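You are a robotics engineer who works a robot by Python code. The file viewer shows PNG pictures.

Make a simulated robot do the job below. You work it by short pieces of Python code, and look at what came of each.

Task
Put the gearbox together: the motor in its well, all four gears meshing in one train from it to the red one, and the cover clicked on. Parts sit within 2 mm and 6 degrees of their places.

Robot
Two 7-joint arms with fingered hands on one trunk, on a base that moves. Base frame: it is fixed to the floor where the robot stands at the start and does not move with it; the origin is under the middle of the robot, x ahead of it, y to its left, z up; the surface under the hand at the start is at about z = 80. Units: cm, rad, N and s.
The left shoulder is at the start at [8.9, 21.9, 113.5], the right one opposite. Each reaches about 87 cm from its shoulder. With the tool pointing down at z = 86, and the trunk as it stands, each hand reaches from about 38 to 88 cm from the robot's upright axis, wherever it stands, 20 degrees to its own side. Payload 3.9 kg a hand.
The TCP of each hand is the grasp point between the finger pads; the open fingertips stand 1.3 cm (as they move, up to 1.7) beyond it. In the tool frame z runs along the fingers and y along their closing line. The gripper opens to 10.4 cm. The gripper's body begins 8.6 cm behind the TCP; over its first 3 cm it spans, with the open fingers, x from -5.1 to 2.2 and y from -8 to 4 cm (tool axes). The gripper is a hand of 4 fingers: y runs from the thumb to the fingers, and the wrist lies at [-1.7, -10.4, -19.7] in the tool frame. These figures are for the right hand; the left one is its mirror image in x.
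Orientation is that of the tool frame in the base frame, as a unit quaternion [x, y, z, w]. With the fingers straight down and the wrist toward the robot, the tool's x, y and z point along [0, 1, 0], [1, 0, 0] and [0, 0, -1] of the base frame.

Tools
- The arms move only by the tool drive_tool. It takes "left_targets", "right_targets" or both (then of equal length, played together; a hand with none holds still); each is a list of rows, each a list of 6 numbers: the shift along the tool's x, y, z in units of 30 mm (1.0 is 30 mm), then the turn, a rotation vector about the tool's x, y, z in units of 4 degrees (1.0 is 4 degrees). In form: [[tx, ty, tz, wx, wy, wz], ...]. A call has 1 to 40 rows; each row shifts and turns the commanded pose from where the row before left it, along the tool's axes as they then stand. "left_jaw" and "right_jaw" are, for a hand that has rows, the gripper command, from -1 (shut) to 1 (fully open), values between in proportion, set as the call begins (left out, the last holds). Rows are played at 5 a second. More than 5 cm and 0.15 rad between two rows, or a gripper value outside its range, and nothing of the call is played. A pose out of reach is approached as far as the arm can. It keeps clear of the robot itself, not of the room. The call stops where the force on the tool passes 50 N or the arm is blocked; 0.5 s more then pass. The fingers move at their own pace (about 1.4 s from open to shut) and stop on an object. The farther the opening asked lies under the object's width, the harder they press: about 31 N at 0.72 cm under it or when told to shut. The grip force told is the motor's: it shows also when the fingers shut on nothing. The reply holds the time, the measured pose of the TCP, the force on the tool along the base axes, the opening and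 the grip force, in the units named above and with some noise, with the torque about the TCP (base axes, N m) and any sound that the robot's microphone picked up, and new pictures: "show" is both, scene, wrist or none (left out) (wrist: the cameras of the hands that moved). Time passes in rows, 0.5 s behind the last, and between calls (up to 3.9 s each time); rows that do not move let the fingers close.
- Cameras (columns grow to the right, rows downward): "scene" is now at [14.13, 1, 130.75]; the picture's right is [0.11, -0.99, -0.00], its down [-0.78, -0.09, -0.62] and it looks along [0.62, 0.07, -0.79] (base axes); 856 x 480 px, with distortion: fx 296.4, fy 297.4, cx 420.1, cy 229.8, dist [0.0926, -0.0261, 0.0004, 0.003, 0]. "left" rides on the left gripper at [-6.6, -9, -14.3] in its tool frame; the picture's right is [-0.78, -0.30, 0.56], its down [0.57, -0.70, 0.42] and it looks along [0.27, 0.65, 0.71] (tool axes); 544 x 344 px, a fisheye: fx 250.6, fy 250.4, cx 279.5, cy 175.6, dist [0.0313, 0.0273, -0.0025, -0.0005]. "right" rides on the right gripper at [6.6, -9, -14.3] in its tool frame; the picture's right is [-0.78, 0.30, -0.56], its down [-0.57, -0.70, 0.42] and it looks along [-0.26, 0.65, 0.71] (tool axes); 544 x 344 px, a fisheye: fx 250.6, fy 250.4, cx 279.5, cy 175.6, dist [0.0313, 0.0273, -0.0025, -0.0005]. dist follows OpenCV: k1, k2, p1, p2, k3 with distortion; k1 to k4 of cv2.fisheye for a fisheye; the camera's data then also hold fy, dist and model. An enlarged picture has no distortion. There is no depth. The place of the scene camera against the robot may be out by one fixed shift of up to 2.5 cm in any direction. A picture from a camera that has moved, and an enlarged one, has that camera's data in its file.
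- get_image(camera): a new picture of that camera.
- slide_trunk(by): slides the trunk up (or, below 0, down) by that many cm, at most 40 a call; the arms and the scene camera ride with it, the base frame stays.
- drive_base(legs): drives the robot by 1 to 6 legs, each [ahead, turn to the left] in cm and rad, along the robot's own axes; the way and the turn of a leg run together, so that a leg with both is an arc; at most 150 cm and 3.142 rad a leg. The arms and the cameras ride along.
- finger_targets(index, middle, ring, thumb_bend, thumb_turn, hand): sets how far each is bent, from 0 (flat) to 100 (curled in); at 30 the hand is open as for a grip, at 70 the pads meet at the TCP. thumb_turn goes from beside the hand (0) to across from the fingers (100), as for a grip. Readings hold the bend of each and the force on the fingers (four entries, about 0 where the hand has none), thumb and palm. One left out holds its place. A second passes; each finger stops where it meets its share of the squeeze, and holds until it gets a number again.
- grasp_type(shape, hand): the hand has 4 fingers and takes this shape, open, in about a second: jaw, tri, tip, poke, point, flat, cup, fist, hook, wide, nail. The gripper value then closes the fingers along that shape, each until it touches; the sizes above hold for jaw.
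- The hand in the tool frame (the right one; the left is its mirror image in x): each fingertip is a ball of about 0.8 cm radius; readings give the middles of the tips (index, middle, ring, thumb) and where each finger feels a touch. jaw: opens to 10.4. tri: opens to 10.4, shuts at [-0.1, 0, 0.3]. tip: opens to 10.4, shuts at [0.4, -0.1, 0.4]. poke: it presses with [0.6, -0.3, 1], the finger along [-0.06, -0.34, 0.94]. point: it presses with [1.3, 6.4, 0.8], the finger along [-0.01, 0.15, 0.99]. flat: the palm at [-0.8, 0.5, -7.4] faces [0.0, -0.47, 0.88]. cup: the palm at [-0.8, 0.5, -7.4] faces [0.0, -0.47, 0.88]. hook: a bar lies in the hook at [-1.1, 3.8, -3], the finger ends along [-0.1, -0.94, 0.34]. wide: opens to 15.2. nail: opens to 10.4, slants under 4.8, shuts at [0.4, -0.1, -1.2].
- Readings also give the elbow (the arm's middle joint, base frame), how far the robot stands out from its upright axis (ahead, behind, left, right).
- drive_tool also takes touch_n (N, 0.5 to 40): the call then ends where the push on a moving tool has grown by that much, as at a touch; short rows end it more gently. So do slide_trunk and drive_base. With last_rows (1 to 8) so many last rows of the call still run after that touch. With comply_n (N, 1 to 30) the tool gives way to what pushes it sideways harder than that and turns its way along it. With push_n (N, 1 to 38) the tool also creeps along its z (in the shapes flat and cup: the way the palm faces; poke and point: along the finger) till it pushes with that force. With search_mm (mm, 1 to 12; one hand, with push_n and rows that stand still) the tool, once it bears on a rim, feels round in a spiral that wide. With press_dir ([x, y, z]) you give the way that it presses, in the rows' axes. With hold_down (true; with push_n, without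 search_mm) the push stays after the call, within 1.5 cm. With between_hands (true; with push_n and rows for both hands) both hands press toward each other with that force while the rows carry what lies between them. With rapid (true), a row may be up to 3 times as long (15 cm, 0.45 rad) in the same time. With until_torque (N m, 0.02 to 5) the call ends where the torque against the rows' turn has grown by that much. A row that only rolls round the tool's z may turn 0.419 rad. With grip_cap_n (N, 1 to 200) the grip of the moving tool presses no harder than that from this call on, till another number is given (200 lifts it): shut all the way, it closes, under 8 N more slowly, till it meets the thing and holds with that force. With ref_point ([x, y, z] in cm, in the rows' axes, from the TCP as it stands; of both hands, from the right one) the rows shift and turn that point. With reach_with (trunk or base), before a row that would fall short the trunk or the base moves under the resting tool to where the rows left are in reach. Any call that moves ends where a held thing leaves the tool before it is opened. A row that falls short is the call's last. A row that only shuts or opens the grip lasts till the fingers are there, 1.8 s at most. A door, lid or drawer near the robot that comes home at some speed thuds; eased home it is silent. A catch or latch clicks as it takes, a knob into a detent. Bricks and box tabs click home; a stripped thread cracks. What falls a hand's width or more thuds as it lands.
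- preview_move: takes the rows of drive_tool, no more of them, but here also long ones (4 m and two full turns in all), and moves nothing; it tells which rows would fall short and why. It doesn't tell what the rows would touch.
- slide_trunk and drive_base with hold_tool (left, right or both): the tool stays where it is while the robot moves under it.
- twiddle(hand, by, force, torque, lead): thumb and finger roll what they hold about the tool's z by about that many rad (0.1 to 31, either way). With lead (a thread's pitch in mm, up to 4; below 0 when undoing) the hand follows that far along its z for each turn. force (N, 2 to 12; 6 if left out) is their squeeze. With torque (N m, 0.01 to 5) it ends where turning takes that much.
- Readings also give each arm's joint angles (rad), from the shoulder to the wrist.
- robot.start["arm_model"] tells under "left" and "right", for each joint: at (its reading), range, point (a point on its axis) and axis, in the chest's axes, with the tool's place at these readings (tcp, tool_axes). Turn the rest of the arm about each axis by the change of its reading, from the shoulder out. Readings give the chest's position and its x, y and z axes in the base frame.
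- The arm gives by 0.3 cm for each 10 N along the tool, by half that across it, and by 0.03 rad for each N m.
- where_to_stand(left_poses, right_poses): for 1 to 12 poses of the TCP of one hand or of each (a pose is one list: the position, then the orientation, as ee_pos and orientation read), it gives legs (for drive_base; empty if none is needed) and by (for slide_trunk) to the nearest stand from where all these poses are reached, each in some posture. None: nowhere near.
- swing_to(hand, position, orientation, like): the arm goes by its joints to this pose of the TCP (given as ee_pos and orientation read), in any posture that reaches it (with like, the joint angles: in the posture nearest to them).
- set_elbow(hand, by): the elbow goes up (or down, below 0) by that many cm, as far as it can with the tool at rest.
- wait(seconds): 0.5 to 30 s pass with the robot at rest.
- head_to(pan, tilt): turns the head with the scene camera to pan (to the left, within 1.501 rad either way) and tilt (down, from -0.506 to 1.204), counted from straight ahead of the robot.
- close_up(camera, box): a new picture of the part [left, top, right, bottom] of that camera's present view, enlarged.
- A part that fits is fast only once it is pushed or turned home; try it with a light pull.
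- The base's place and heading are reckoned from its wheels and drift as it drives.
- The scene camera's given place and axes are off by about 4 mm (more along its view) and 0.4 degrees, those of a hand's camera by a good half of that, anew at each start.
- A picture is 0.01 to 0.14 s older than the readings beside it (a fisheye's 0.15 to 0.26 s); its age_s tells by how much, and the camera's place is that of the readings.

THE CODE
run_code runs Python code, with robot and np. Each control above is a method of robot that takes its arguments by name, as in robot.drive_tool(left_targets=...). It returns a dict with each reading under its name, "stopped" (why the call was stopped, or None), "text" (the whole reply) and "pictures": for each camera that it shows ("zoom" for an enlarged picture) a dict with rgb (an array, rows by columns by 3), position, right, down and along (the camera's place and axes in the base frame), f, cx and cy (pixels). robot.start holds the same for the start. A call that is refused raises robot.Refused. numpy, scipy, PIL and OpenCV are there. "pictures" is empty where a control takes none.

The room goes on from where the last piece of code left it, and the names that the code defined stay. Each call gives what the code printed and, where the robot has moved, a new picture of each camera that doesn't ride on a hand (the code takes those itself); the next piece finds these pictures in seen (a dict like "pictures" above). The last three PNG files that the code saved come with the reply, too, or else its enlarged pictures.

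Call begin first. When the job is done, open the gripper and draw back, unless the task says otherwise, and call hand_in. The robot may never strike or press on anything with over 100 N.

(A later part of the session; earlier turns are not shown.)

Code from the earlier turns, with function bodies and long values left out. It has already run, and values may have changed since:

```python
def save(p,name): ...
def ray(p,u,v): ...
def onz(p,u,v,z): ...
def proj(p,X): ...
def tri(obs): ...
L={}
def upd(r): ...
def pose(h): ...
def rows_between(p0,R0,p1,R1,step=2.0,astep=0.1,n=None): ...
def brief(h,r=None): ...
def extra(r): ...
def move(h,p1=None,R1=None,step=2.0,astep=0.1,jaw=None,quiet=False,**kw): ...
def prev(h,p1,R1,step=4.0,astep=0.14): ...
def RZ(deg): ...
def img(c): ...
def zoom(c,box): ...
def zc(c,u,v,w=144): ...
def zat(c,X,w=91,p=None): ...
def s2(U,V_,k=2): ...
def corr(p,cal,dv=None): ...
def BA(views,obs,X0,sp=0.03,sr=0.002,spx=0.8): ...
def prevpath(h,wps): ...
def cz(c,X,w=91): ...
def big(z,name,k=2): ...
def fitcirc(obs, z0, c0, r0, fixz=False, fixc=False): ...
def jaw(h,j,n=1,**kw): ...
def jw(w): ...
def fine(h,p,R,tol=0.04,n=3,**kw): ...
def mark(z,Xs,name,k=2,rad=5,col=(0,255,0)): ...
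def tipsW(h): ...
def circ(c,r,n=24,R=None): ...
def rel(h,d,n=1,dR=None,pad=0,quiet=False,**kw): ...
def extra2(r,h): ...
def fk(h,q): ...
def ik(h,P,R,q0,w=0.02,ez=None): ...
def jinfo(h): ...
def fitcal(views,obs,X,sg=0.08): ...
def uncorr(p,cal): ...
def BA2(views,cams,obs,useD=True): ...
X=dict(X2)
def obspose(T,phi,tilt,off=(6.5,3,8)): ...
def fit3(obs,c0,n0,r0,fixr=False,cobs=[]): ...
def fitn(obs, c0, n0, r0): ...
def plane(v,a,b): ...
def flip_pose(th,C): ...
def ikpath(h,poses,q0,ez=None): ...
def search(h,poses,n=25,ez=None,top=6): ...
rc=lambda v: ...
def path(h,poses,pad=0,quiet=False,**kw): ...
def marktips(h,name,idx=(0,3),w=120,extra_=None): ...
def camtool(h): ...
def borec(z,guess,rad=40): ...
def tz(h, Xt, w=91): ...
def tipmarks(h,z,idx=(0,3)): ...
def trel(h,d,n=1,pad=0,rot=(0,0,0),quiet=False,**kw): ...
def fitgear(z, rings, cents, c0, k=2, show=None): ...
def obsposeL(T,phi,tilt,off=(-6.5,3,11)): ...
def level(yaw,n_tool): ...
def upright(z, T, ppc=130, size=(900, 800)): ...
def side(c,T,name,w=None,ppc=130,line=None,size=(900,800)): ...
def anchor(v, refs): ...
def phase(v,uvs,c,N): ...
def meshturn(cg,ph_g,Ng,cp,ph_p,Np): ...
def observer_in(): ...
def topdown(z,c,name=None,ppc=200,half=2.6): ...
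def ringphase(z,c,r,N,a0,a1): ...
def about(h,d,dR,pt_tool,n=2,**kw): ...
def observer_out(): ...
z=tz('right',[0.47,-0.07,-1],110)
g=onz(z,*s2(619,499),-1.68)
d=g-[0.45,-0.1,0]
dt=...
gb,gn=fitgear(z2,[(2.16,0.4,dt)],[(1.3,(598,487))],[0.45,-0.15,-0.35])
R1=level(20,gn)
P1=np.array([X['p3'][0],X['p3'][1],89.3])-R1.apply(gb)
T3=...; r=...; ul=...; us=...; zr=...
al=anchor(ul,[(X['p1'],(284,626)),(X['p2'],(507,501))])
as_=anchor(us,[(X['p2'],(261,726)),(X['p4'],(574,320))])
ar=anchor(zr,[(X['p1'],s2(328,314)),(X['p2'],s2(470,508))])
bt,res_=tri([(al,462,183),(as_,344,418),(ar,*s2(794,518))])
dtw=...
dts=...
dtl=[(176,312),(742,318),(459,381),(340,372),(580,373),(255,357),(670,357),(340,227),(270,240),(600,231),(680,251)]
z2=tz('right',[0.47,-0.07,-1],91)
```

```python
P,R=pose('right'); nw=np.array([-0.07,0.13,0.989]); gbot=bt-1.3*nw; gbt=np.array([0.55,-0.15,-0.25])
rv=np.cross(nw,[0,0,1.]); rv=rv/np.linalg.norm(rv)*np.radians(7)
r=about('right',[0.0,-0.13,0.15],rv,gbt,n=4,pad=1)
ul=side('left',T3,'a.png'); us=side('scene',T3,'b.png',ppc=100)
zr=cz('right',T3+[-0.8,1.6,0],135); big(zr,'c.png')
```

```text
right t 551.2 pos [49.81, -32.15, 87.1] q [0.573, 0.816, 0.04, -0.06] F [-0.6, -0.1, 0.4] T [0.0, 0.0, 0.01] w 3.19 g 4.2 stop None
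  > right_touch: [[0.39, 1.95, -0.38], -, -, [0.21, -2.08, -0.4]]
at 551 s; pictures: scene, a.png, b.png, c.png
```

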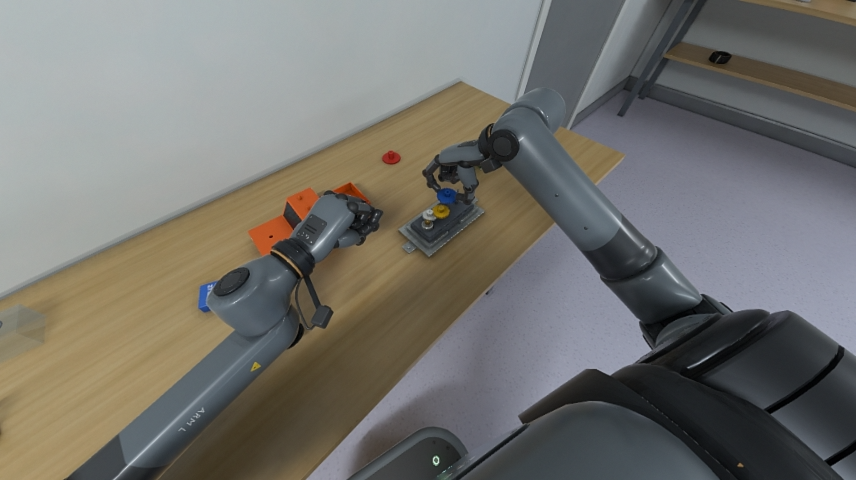

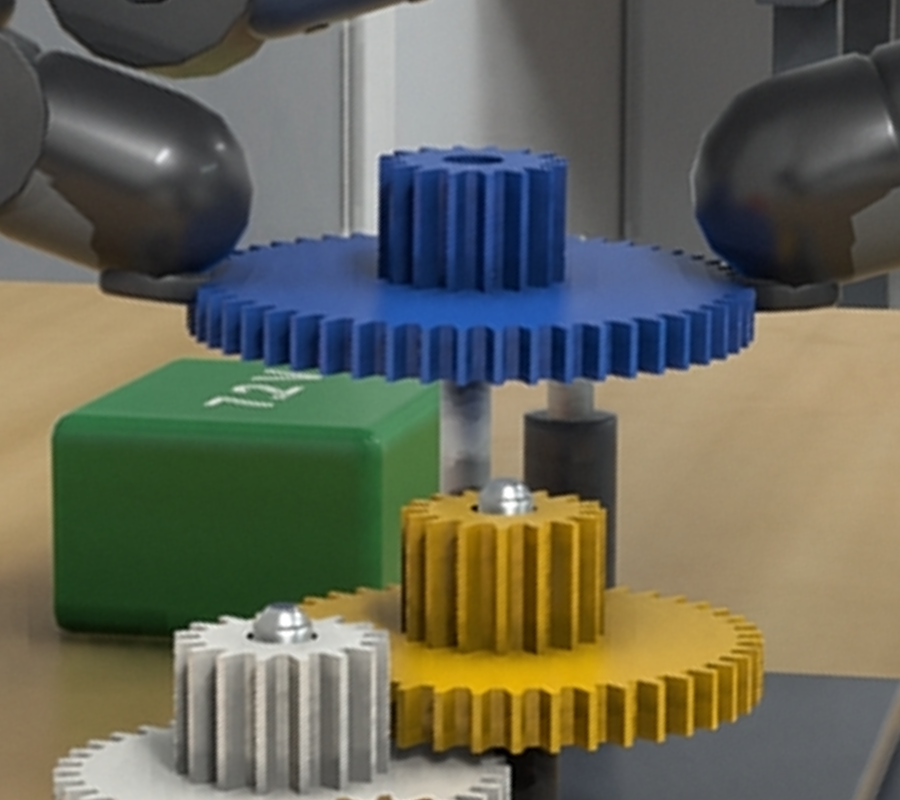

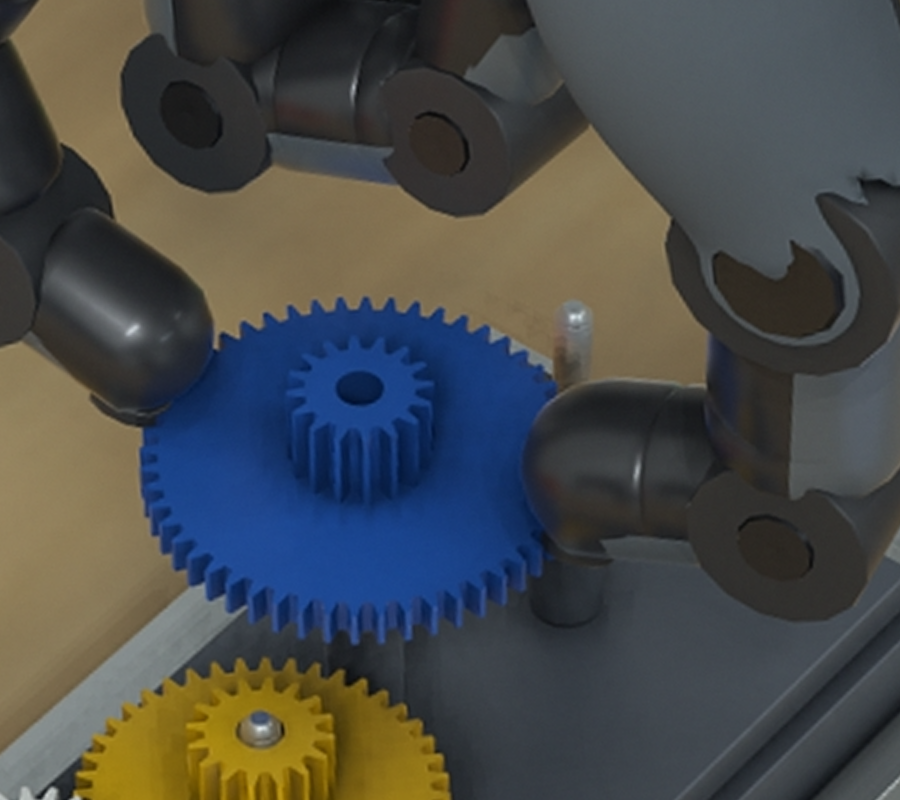

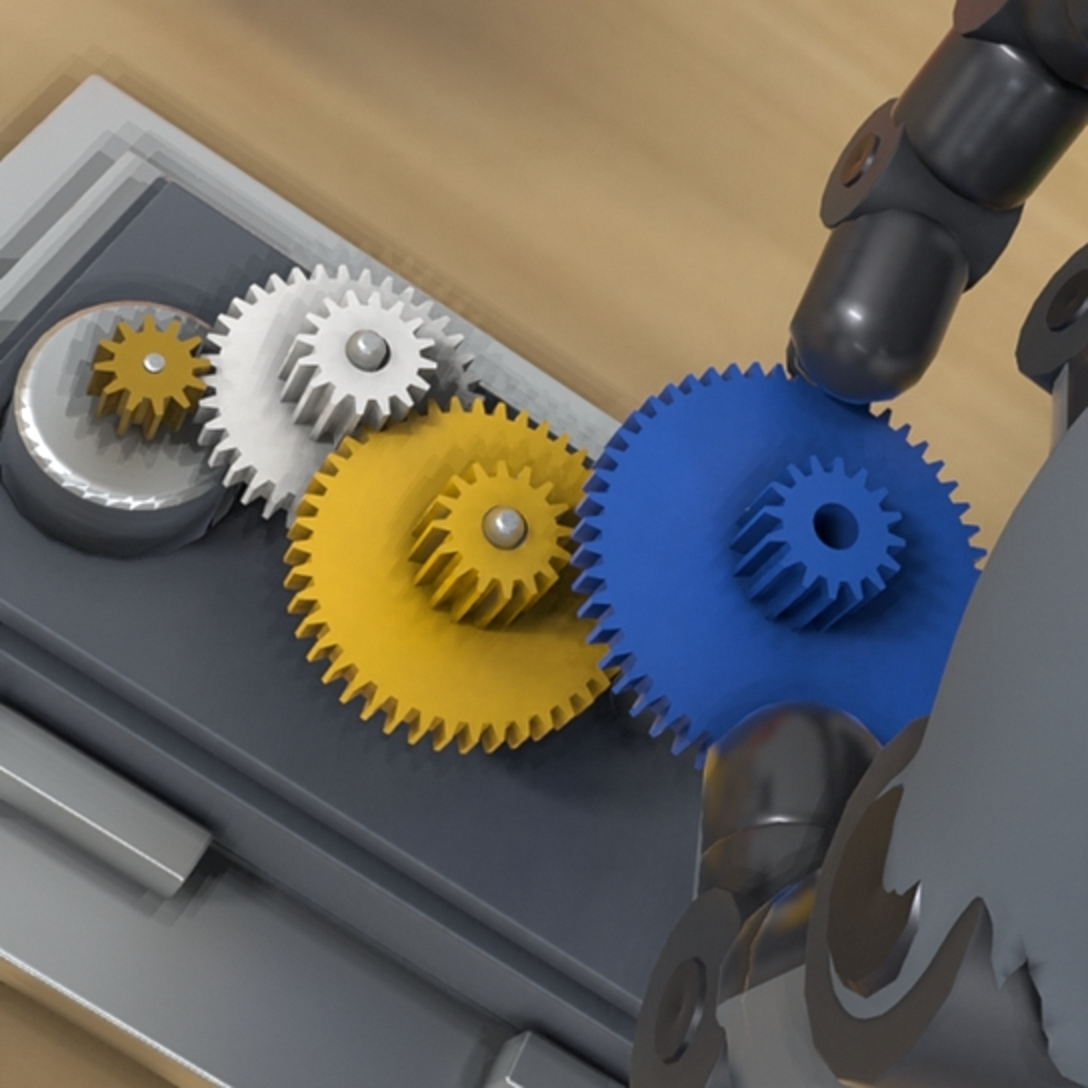

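```python
al=anchor(ul,[(X['p1'],(284,626)),(X['p2'],(507,501))])
as_=anchor(us,[(X['p2'],(261,726)),(X['p4'],(574,320))])
ar=anchor(zr,[(X['p1'],s2(367,347)),(X['p2'],s2(505,525))])
bt,res_=tri([(al,474,158),(as_,359,388),(ar,*s2(836,526))]);print(bt,res_,'offset',bt-X['p3'])
gbot=bt-1.3*np.array([-0.015,0.02,1.0]); d=X['p3']-gbot; d[2]=0; d[:2]+=0.02*np.array([0.89,0.46]); print(d)
cy2=X['p2']-[0,0,0.1]
ph_p=phase(ar,[s2(*a) for a in [(571,530),(565,557),(549,578),(528,591),(503,594),(477,588),(455,572),(568,504),(553,482),(527,466),(502,461),(477,465),(455,478)]],onz(ar,*s2(503,527),cy2[2]),16)
ph_b=ringphase(ar,bt-[-0.01,0.02,0.9],2.07,52,95,150)
dth=meshturn(X['p3'],ph_b,52,X['p2'],ph_p,16)
if np.linalg.norm(d)<0.3:
    r=about('right',d,[0,0,np.radians(dth)],gbt,n=1)
    r=rel('right',[0,0,-0.8],n=10,pad=1,touch_n=1.5)
ul=side('left',T3,'a.png')
```

```text
anchor res [array([-0.9,  1.2]), array([ 0.8, -1.1])]
  anchor res [array([2.2, 1.6]), array([-1.8, -1.9])]
  anchor res [array([0.4, 0.3]), array([-0.4, -0.4])]
[ 49.356 -31.76   88.509] [0.01798211519983113, 0.05447866611044933, 0.037170860277836865] offset [-0.06   0.051  1.661]
[ 0.058 -0.015  0.   ]
  phase 0.99 coherence 0.94
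  ring -1.42 0.69
  turn gear by -1.6 deg of pitch 6.923076923076923
right t 551.7 pos [49.85, -32.17, 87.08] q [0.584, 0.809, 0.041, -0.059] F [0.5, 0.8, -0.4] T [0.02, 0.01, -0.01] w 3.19 g 4.5 stop None
  > right_touch: [[0.37, 1.89, -0.33], -, -, [0.22, -2.11, -0.44]]
right t 554.0 pos [49.69, -32.15, 86.21] q [0.584, 0.809, 0.041, -0.059] F [0.4, 0.3, 0.1] T [0.02, 0.0, 0.04] w 3.19 g 5.4 stop None
  > right_touch: [[0.35, 1.95, -0.45], -, -, [0.19, -2.09, -0.34]]
at 554 s; pictures: scene, a.png
```

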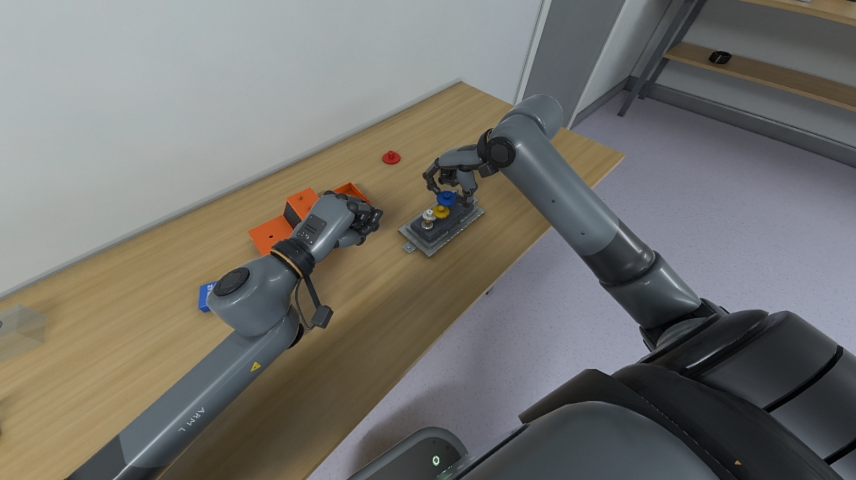

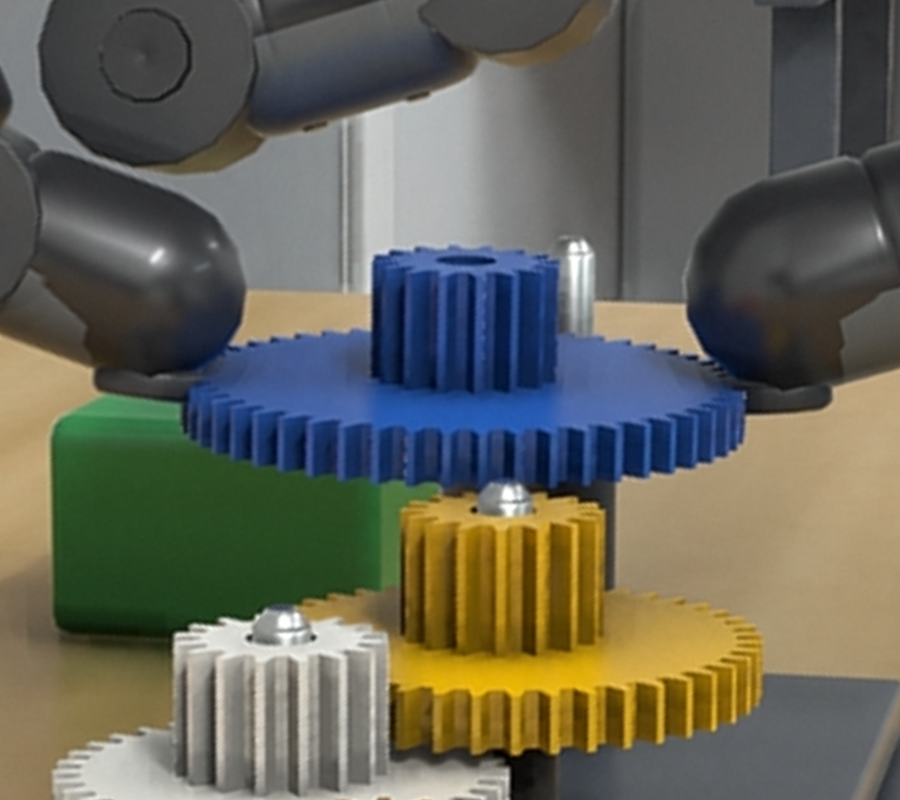

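```python
r=rel('right',[0,0,-1.05],n=15,pad=2,touch_n=2.5)
ul=side('left',T3-[0,0,0.6],'a.png')
zr=cz('right',T3+[-0.5,0.8,-0.7],100); big(zr,'b.png')
```

```text
right t 557.8 pos [49.67, -32.12, 85.28] q [0.584, 0.809, 0.042, -0.059] F [-0.3, -1.2, 0.0] T [0.01, -0.06, 0.01] w 3.29 g 5.1 stop stopped in row 16 (right hand): the force on the tool changed by as much as was asked; the commanded pose now lies on the row's line, as far along as the tool got
  > right_touch: [[0.49, 1.93, -0.47], -, -, [0.06, -2.05, -0.41]]
at 558 s; pictures: scene, a.png, b.png
```

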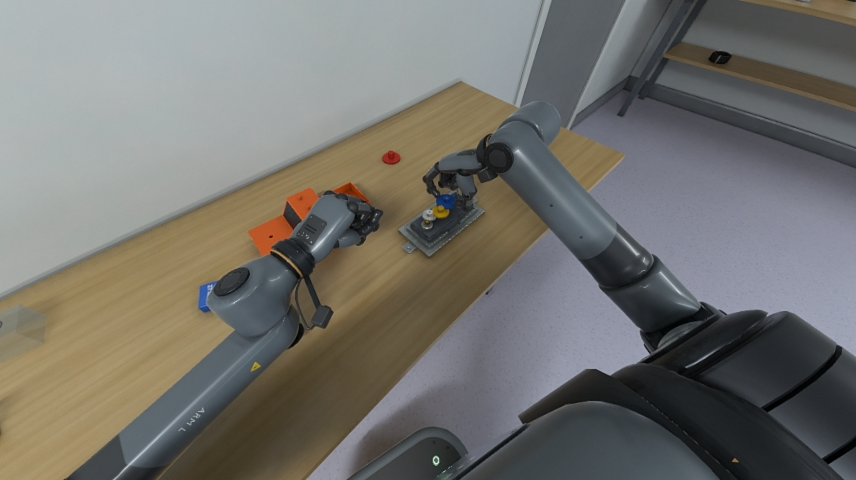

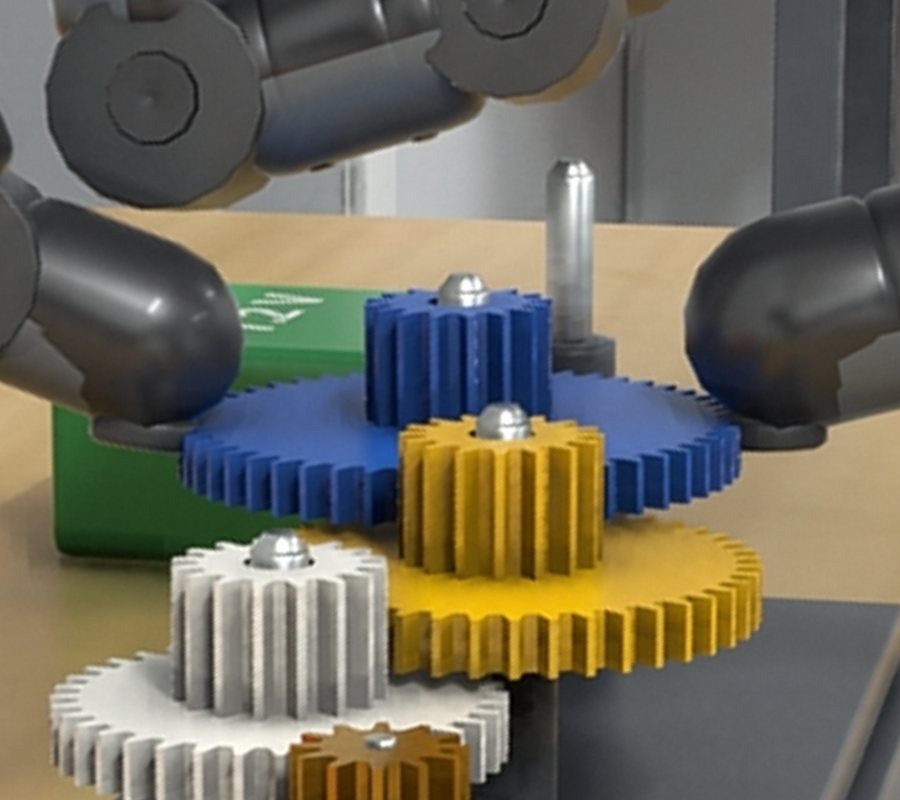

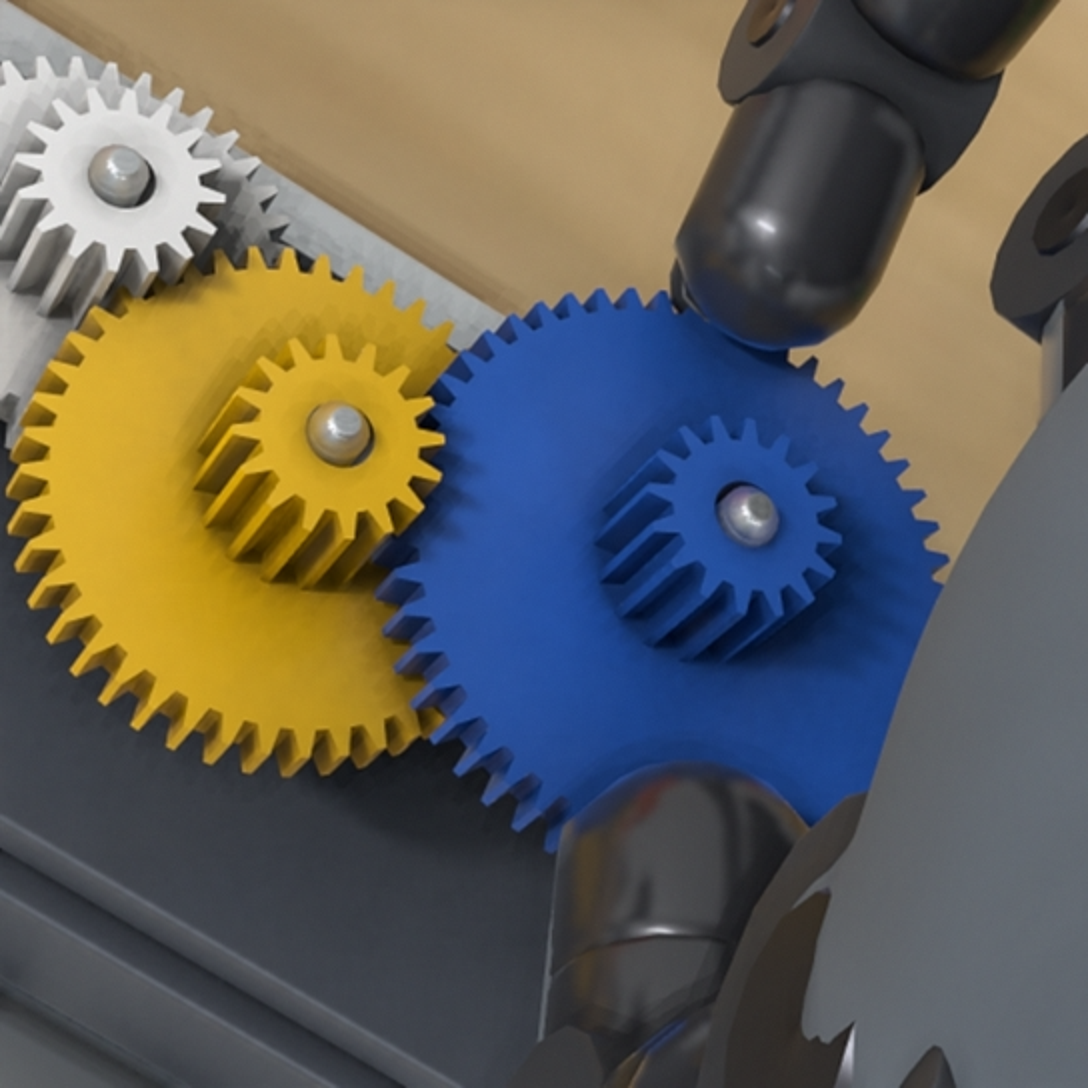

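```python
r=jaw('right',jw(4.3),n=4); brief('right'); extra2(r,'right')
r=rel('right',[0,0,5],n=10,touch_n=3)
ul=side('left',T3-[0,0,0.6],'c.png')
R0_=np.array([73.8,-29.9,81.2]); VR=[]
r=move('right',[62,-34,93],RZ(10),step=2.5,quiet=True)
for i,R in enumerate([RZ(35),RZ(-30)]):
    P=R0_-R.apply([3,2,7.])
    r=move('right',P,R,step=2); jinfo('right')
    r=upd(robot.wait(seconds=0.5))
    z=cz('right',R0_); VR.append(z); big(z,'ab'[i]+'.png')
```

```text
right t 559.3 pos [49.7, -32.1, 85.26] q [0.584, 0.809, 0.041, -0.059] F [0.5, 0.6, 0.3] T [0.01, -0.01, -0.01] w 4.29 g 0.0 stop None
  > right_mean force: [-0.35, -0.14, 0.19]
right t 561.8 pos [49.7, -32.18, 90.29] q [0.584, 0.809, 0.041, -0.059] F [0.2, 0.7, 0.5] T [0.01, 0.01, -0.03] w 4.29 g 0.2 stop None
right t 565.4 pos [73.97, -33.58, 88.16] q [0.464, 0.886, -0.003, 0.0] F [0.5, 0.6, 0.4] T [0.0, 0.04, 0.02] w 4.33 g 0.1 stop None
  > right joints allow a turn about the tool's z of: [2.094, -0.349]
   q [0.918, 0.7, -0.3, 0.997, 1.117, -1.265, -0.515] elbow [32.02, -36.32, 102.96]
right t 568.8 pos [70.45, -31.41, 88.21] q [0.866, 0.501, 0.001, 0.002] F [0.1, 0.0, -0.1] T [0.02, 0.01, 0.05] w 4.33 g 0.2 stop None
  > right joints allow a turn about the tool's z of: [1.396, -1.745]
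   q [0.696, 0.59, -0.368, 1.445, 0.271, -1.497, 0.909] elbow [28.23, -34.96, 96.09]
at 569 s; pictures: scene, c.png, a.png, b.png
```

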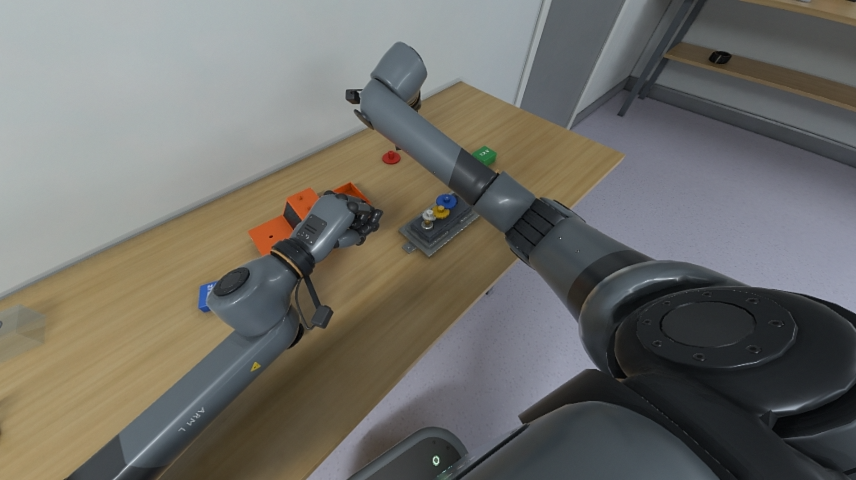

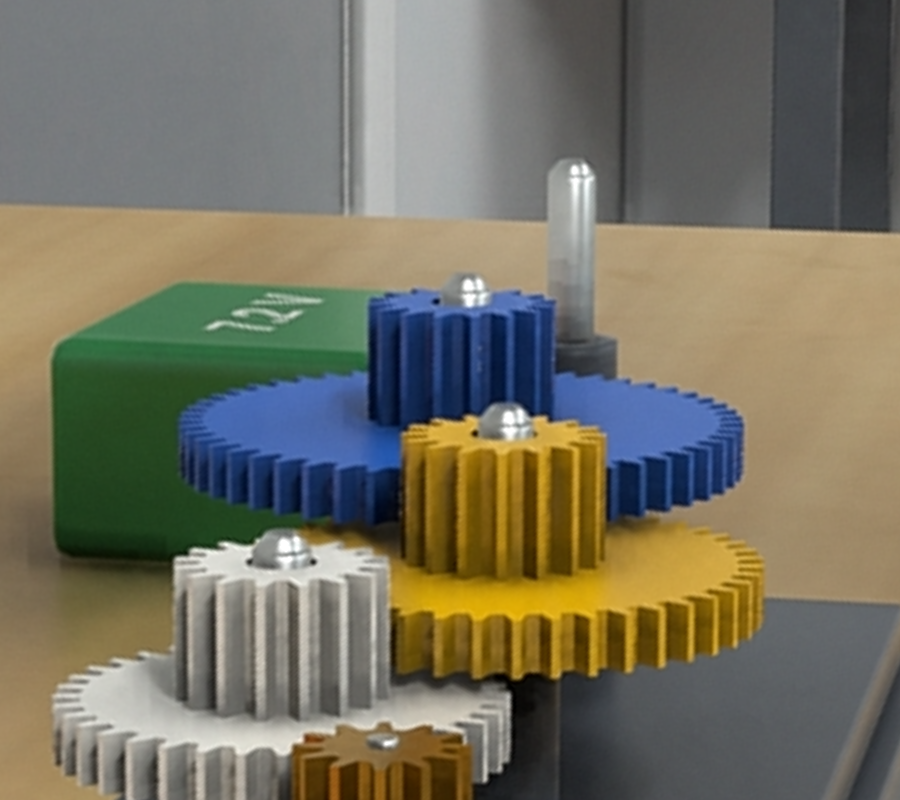

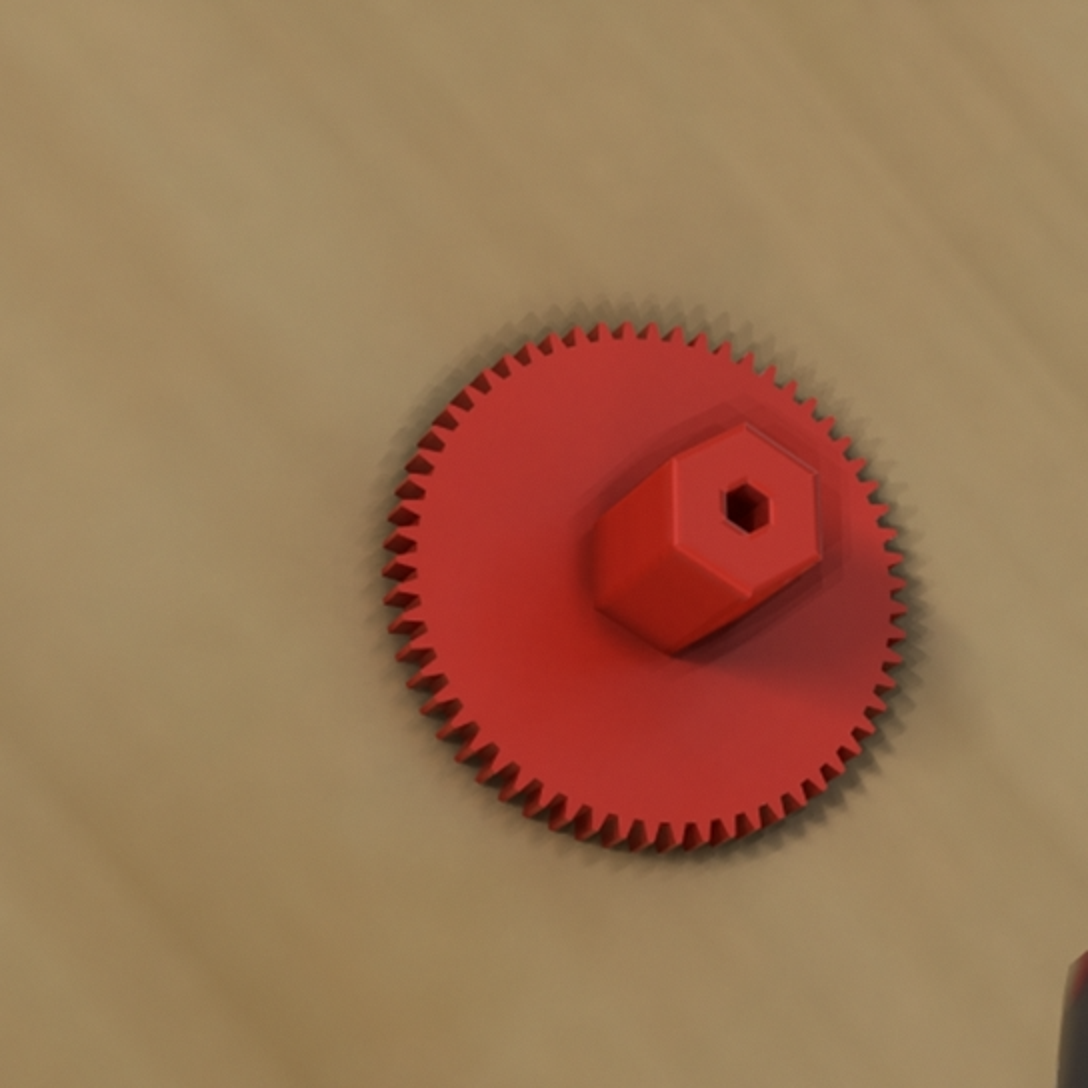

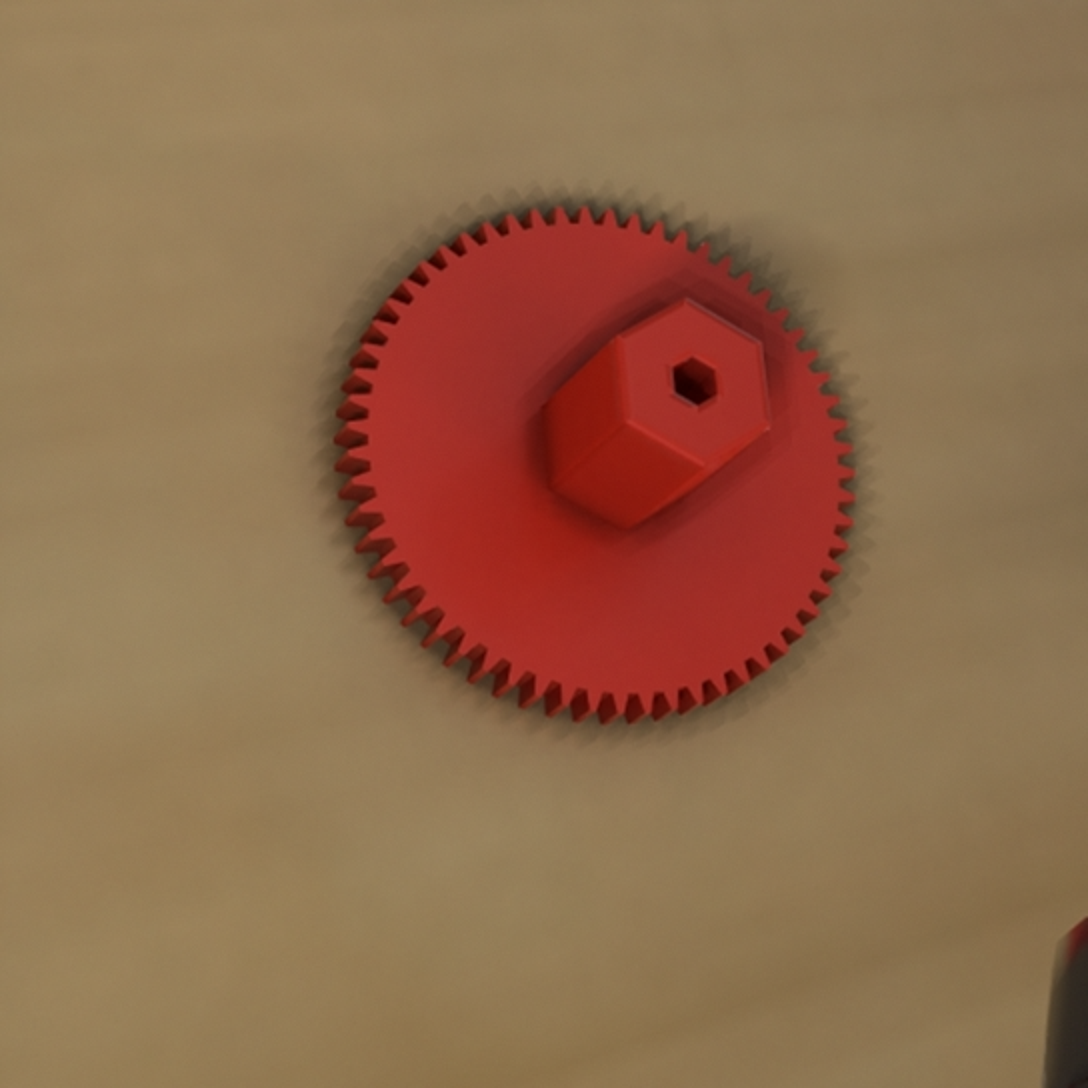

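```python
Rt,res_=tri([(VR[0],*s2(746,508)),(VR[1],*s2(695,382))]);print(Rt,res_)
fc=fitcirc([(VR[0],[(399,562),(455,410),(628,322),(795,383),(904,558),(855,753),(690,843),(515,783)]),(VR[1],[(351,430),(411,280),(586,207),(752,274),(853,452),(803,635),(633,714),(463,650)])],80.4,Rt,2.48);print(fc)
for v,cs in [(VR[0],[(747,423),(817,473),(823,555),(750,596),(676,542),(673,460)]),(VR[1],[(687,298),(762,341),(771,427),(704,468),(627,422),(621,336)])]:
    pw=np.array([onz(v,*s2(*c_),Rt[2]) for c_ in cs]);c_=pw.mean(0);a=np.arctan2(pw[:,1]-c_[1],pw[:,0]-c_[0])
    print(c_,np.linalg.norm(pw-c_,axis=1).mean(),'corner az',np.degrees(np.angle(np.exp(6j*a).mean())/6))
```

```text
[ 74.71  -30.492  82.142] [0.05251007967518872, 0.05251007967519969]
(array([ 74.726, -30.523,  80.324,   2.485]), np.float64(0.06252893791928482))
[ 74.674 -30.489  82.142] 0.792006330057765 corner az 3.7795104081307644
[ 74.772 -30.526  82.142] 0.8016378671653038 corner az 3.4618011862146436
at 569 s; pictures: none, as the robot has not moved
```

```python
r=upd(robot.grasp_type(shape='tip',hand='right'))
r=jaw('right',jw(2.8),n=3)
Rg=RZ(18); pt_=np.array([0.36,-0.12,0])
Pg=np.array([74.72,-30.51,0])-Rg.apply(pt_); Pg[2]=84.2
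r=move('right',Pg+[0,0,3],Rg,step=1.5,quiet=True)
r=move('right',Pg,Rg,step=0.6,touch_n=3); jinfo('right')
r=upd(robot.wait(seconds=0.5))
z=tz('right',[0.36,-0.12,1.5],100); mark(z,np.r_[tipmarks('right',z),[[0.36,-0.12,L['right_ee_pos'][2]-82.2]]],'a.png',rad=3)
```

```text
right t 576.3 pos [74.96, -30.81, 84.22] q [0.59, 0.807, -0.001, -0.004] F [-0.8, 0.1, 0.3] T [-0.01, -0.02, 0.04] w 2.85 g 0.0 stop None
  > right joints allow a turn about the tool's z of: [1.571, -0.524]
   q [0.82, 0.627, -0.354, 1.107, 0.853, -1.138, -0.089] elbow [30.55, -35.06, 99.38]
at 577 s; pictures: scene, a.png
```

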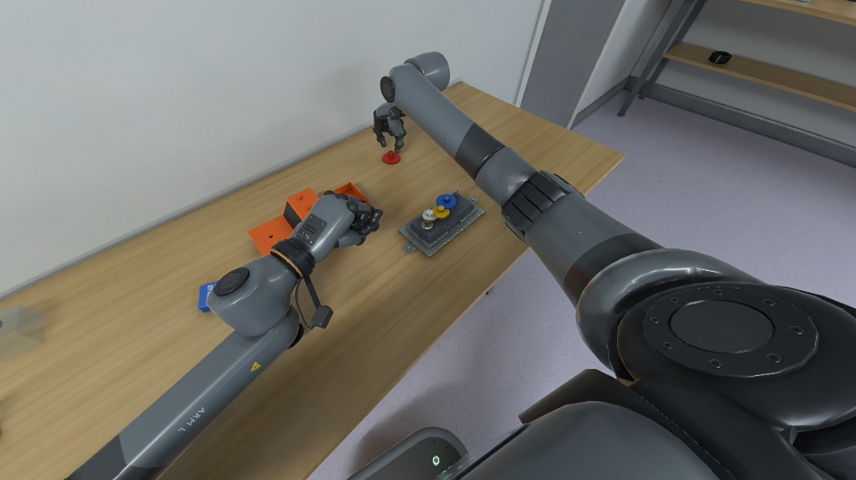

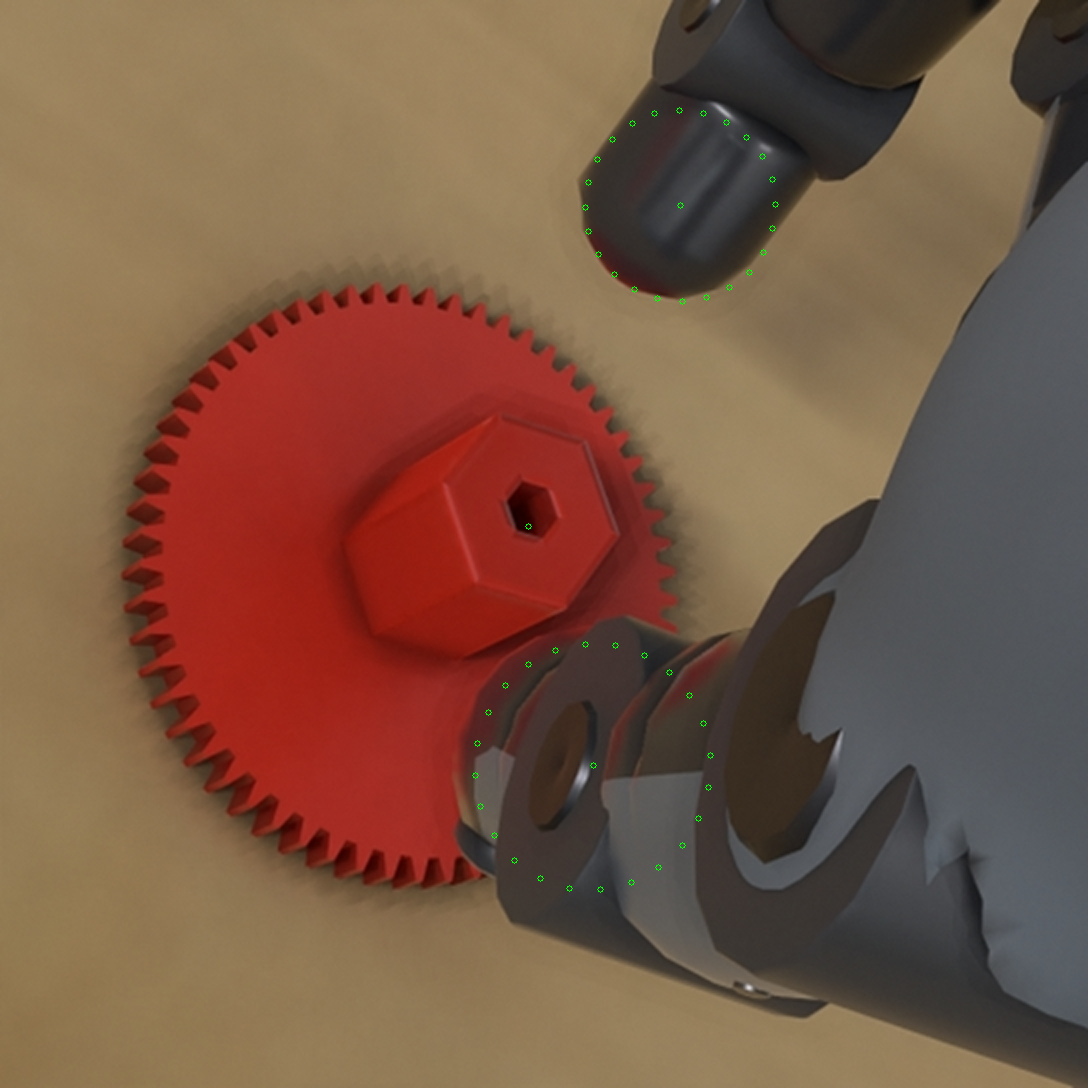

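```python
g=onz(z,*s2(531,510),2.02);print(g)
d=g-pt_; d[2]=0
r=trel('right',d+[0,0,0.4],n=2,quiet=True)
r=trel('right',[0,0,1.92],n=8,touch_n=2.5)
r=jaw('right',-1,n=9,grip_cap_n=6); brief('right'); extra2(r,'right'); print(L['right_fingertips'],L['right_finger forces'])
z=tz('right',[0.36,-0.12,0.8],100); save(z,'a.png')
r=rel('right',[0,0,1.0],n=3,pad=2); print(L['right_fingertips'],L['right_finger forces'])
r=upd(robot.wait(seconds=3))
z2=tz('right',[0.36,-0.12,0.8],100); big(z2,'b.png')
```

```text
[0.394 0.004 2.02 ]
right t 579.7 pos [74.81, -30.68, 81.9] q [0.59, 0.807, -0.001, -0.004] F [-0.5, 0.4, 0.4] T [-0.01, 0.0, -0.03] w 2.85 g 0.1 stop None
right t 582.2 pos [74.86, -30.67, 81.91] q [0.59, 0.807, -0.001, -0.004] F [0.1, 0.6, -0.1] T [0.01, 0.02, 0.03] w 1.04 g 6.1 stop None
  > right_mean force: [0.17, -0.07, 0.04]
  > right_touch: [[0.63, 0.69, 0.43], -, -, [0.24, -0.51, 0.26]]
[[0.8, 1.25, 0.38], [-1.05, -0.29, -5.73], [-3.04, -0.51, -6.27], [-0.15, -1.16, 0.2]] [5.0, 0.0, 0.0, 0.1, 5.0, 0.0]
right t 583.3 pos [74.91, -30.72, 82.87] q [0.59, 0.808, -0.001, -0.004] F [0.8, -0.2, -0.3] T [0.0, -0.01, 0.02] w 1.03 g 6.2 stop None
  > right_mean force: [-0.02, 0.01, -0.47]
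  > right_touch: [[0.62, 0.75, 0.35], -, -, [0.2, -0.66, 0.22]]
[[0.8, 1.25, 0.38], [-1.05, -0.29, -5.73], [-3.04, -0.51, -6.27], [-0.15, -1.16, 0.2]] [4.9, 0.0, 0.0, 0.0, 5.0, 0.0]
at 586 s; pictures: scene, a.png, b.png
```

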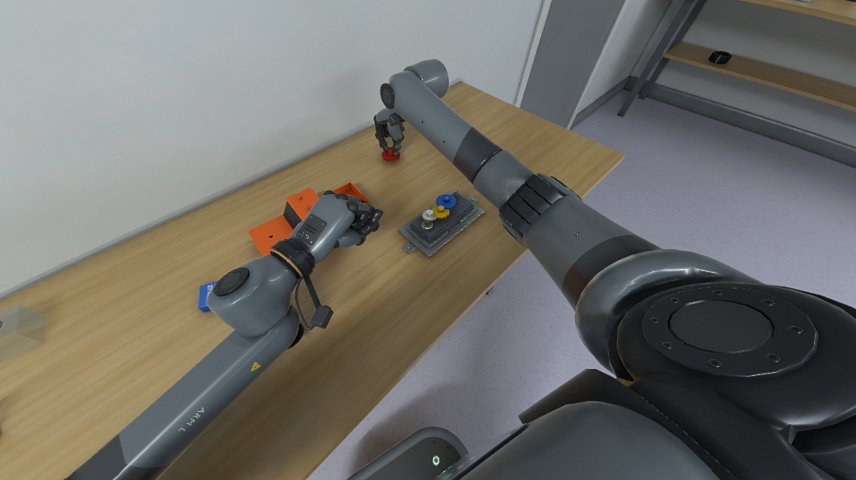

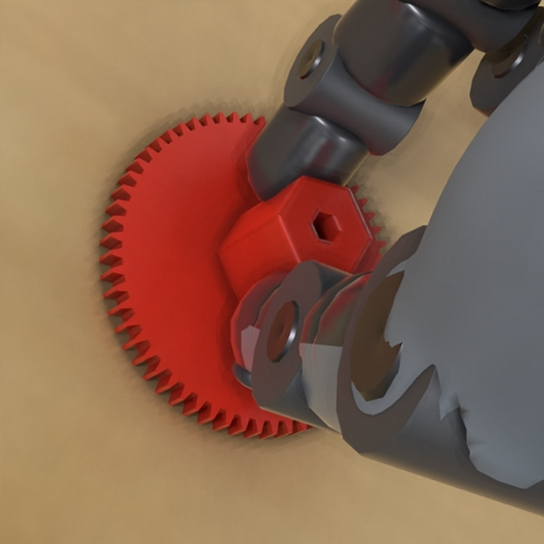

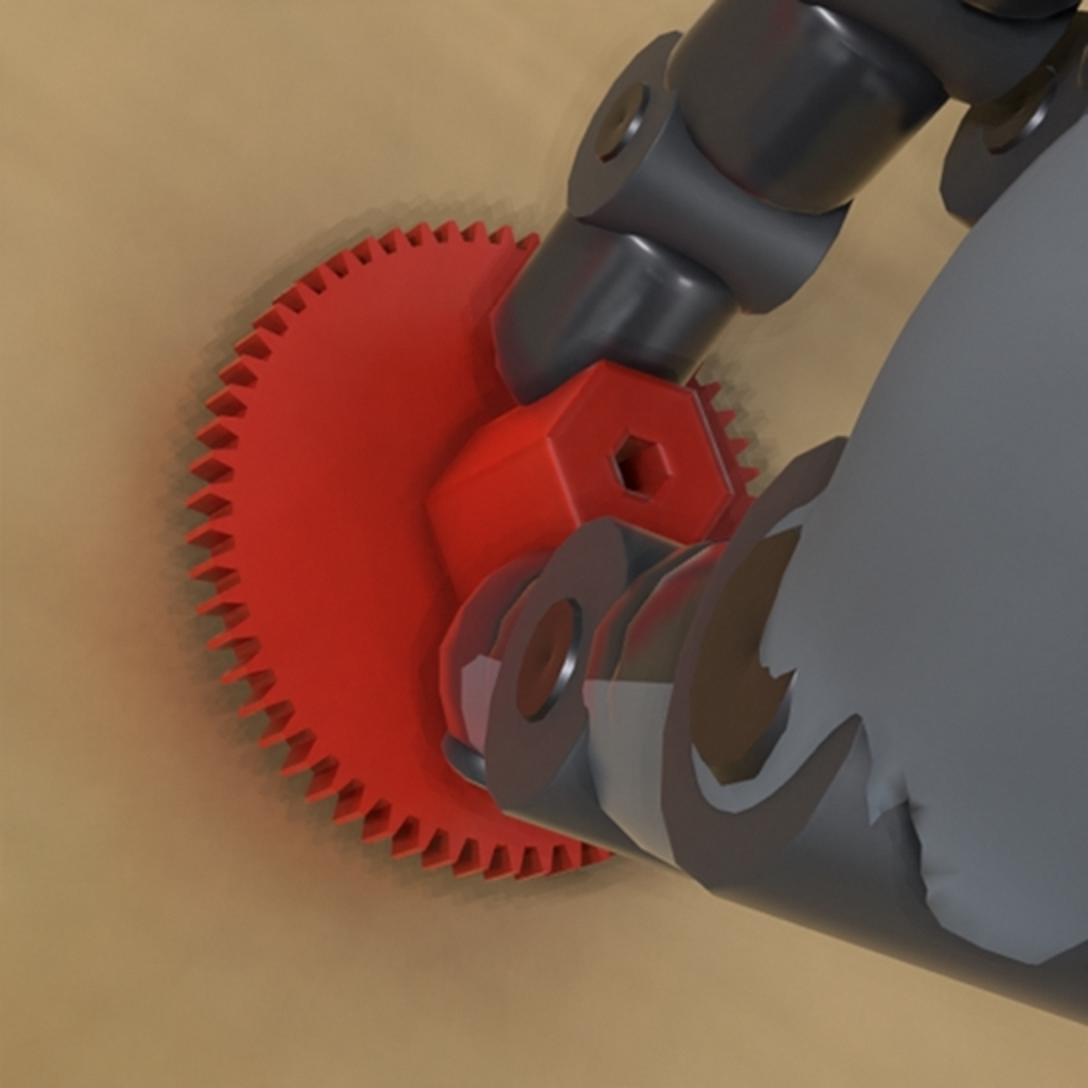

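```python
dt=[(213,487),(213,522),(213,452),(219,418),(228,387),(242,356),(257,328),(276,304),(297,283),(321,265),(345,249),(370,238),(396,229),(423,223),(452,221),(480,222),(508,226),(717,384),(735,413),(747,443),(756,473),(216,558),(223,593),(233,630),(247,666),(263,698),(284,731),(307,760),(333,787),(361,810),(392,829),(423,845),(455,855),(486,862),(517,866),(547,866)]
gb,gn=fitgear(z2,[(2.48,0.4,dt)],[(2.2,(643,467))],[0.4,0.0,1.9])
r=rel('right',[0,0,8.5],n=8,quiet=True)
R1=level(18,gn); P1=np.array([X['p4'][0],X['p4'][1],89.6])-R1.apply(gb); print(P1)
if not r['stopped']: r=move('right',P1,R1,step=1.2,astep=0.04); jinfo('right')
if L['right_gripper_width']>0.7:
    r=rel('right',[0,0,-1.5],n=6,pad=2,touch_n=2)
    T4=X['p4'].copy()
    ul=side('left',T4+[0,0,0.5],'a.png',line=T4); us=side('scene',T4,'b.png',ppc=90)
    zr=cz('right',T4+[-0.6,1.8,0],135); big(zr,'c.png')
```

```text
bottom [ 0.396 -0.001  1.863] axis [-0.019 -0.024 -1.   ] tilt 1.8 maxres 0.03
[ 50.073 -35.153  91.47 ]
right t 593.2 pos [49.88, -35.26, 91.31] q [0.588, 0.809, -0.017, 0.001] F [0.8, -0.3, -0.1] T [0.01, 0.04, 0.0] w 0.95 g 6.3 stop None
  > right_touch: [[0.65, 0.74, 0.33], -, -, [0.12, -0.58, 0.25]]
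  > right joints allow a turn about the tool's z of: [1.222, -3.491]
   q [0.01, 0.916, 0.175, 2.227, 0.993, -1.471, 0.133] elbow [10.13, -45.47, 95.41]
right t 595.0 pos [50.07, -35.22, 89.71] q [0.587, 0.809, -0.017, 0.0] F [0.4, 0.5, -0.2] T [0.02, 0.01, 0.0] w 0.95 g 6.1 stop None
  > right_mean force: [0.1, 0.09, -0.47]
  > right_touch: [[0.57, 0.69, 0.43], -, -, [0.16, -0.55, 0.25]]
at 595 s; pictures: scene, a.png, b.png, c.png
```

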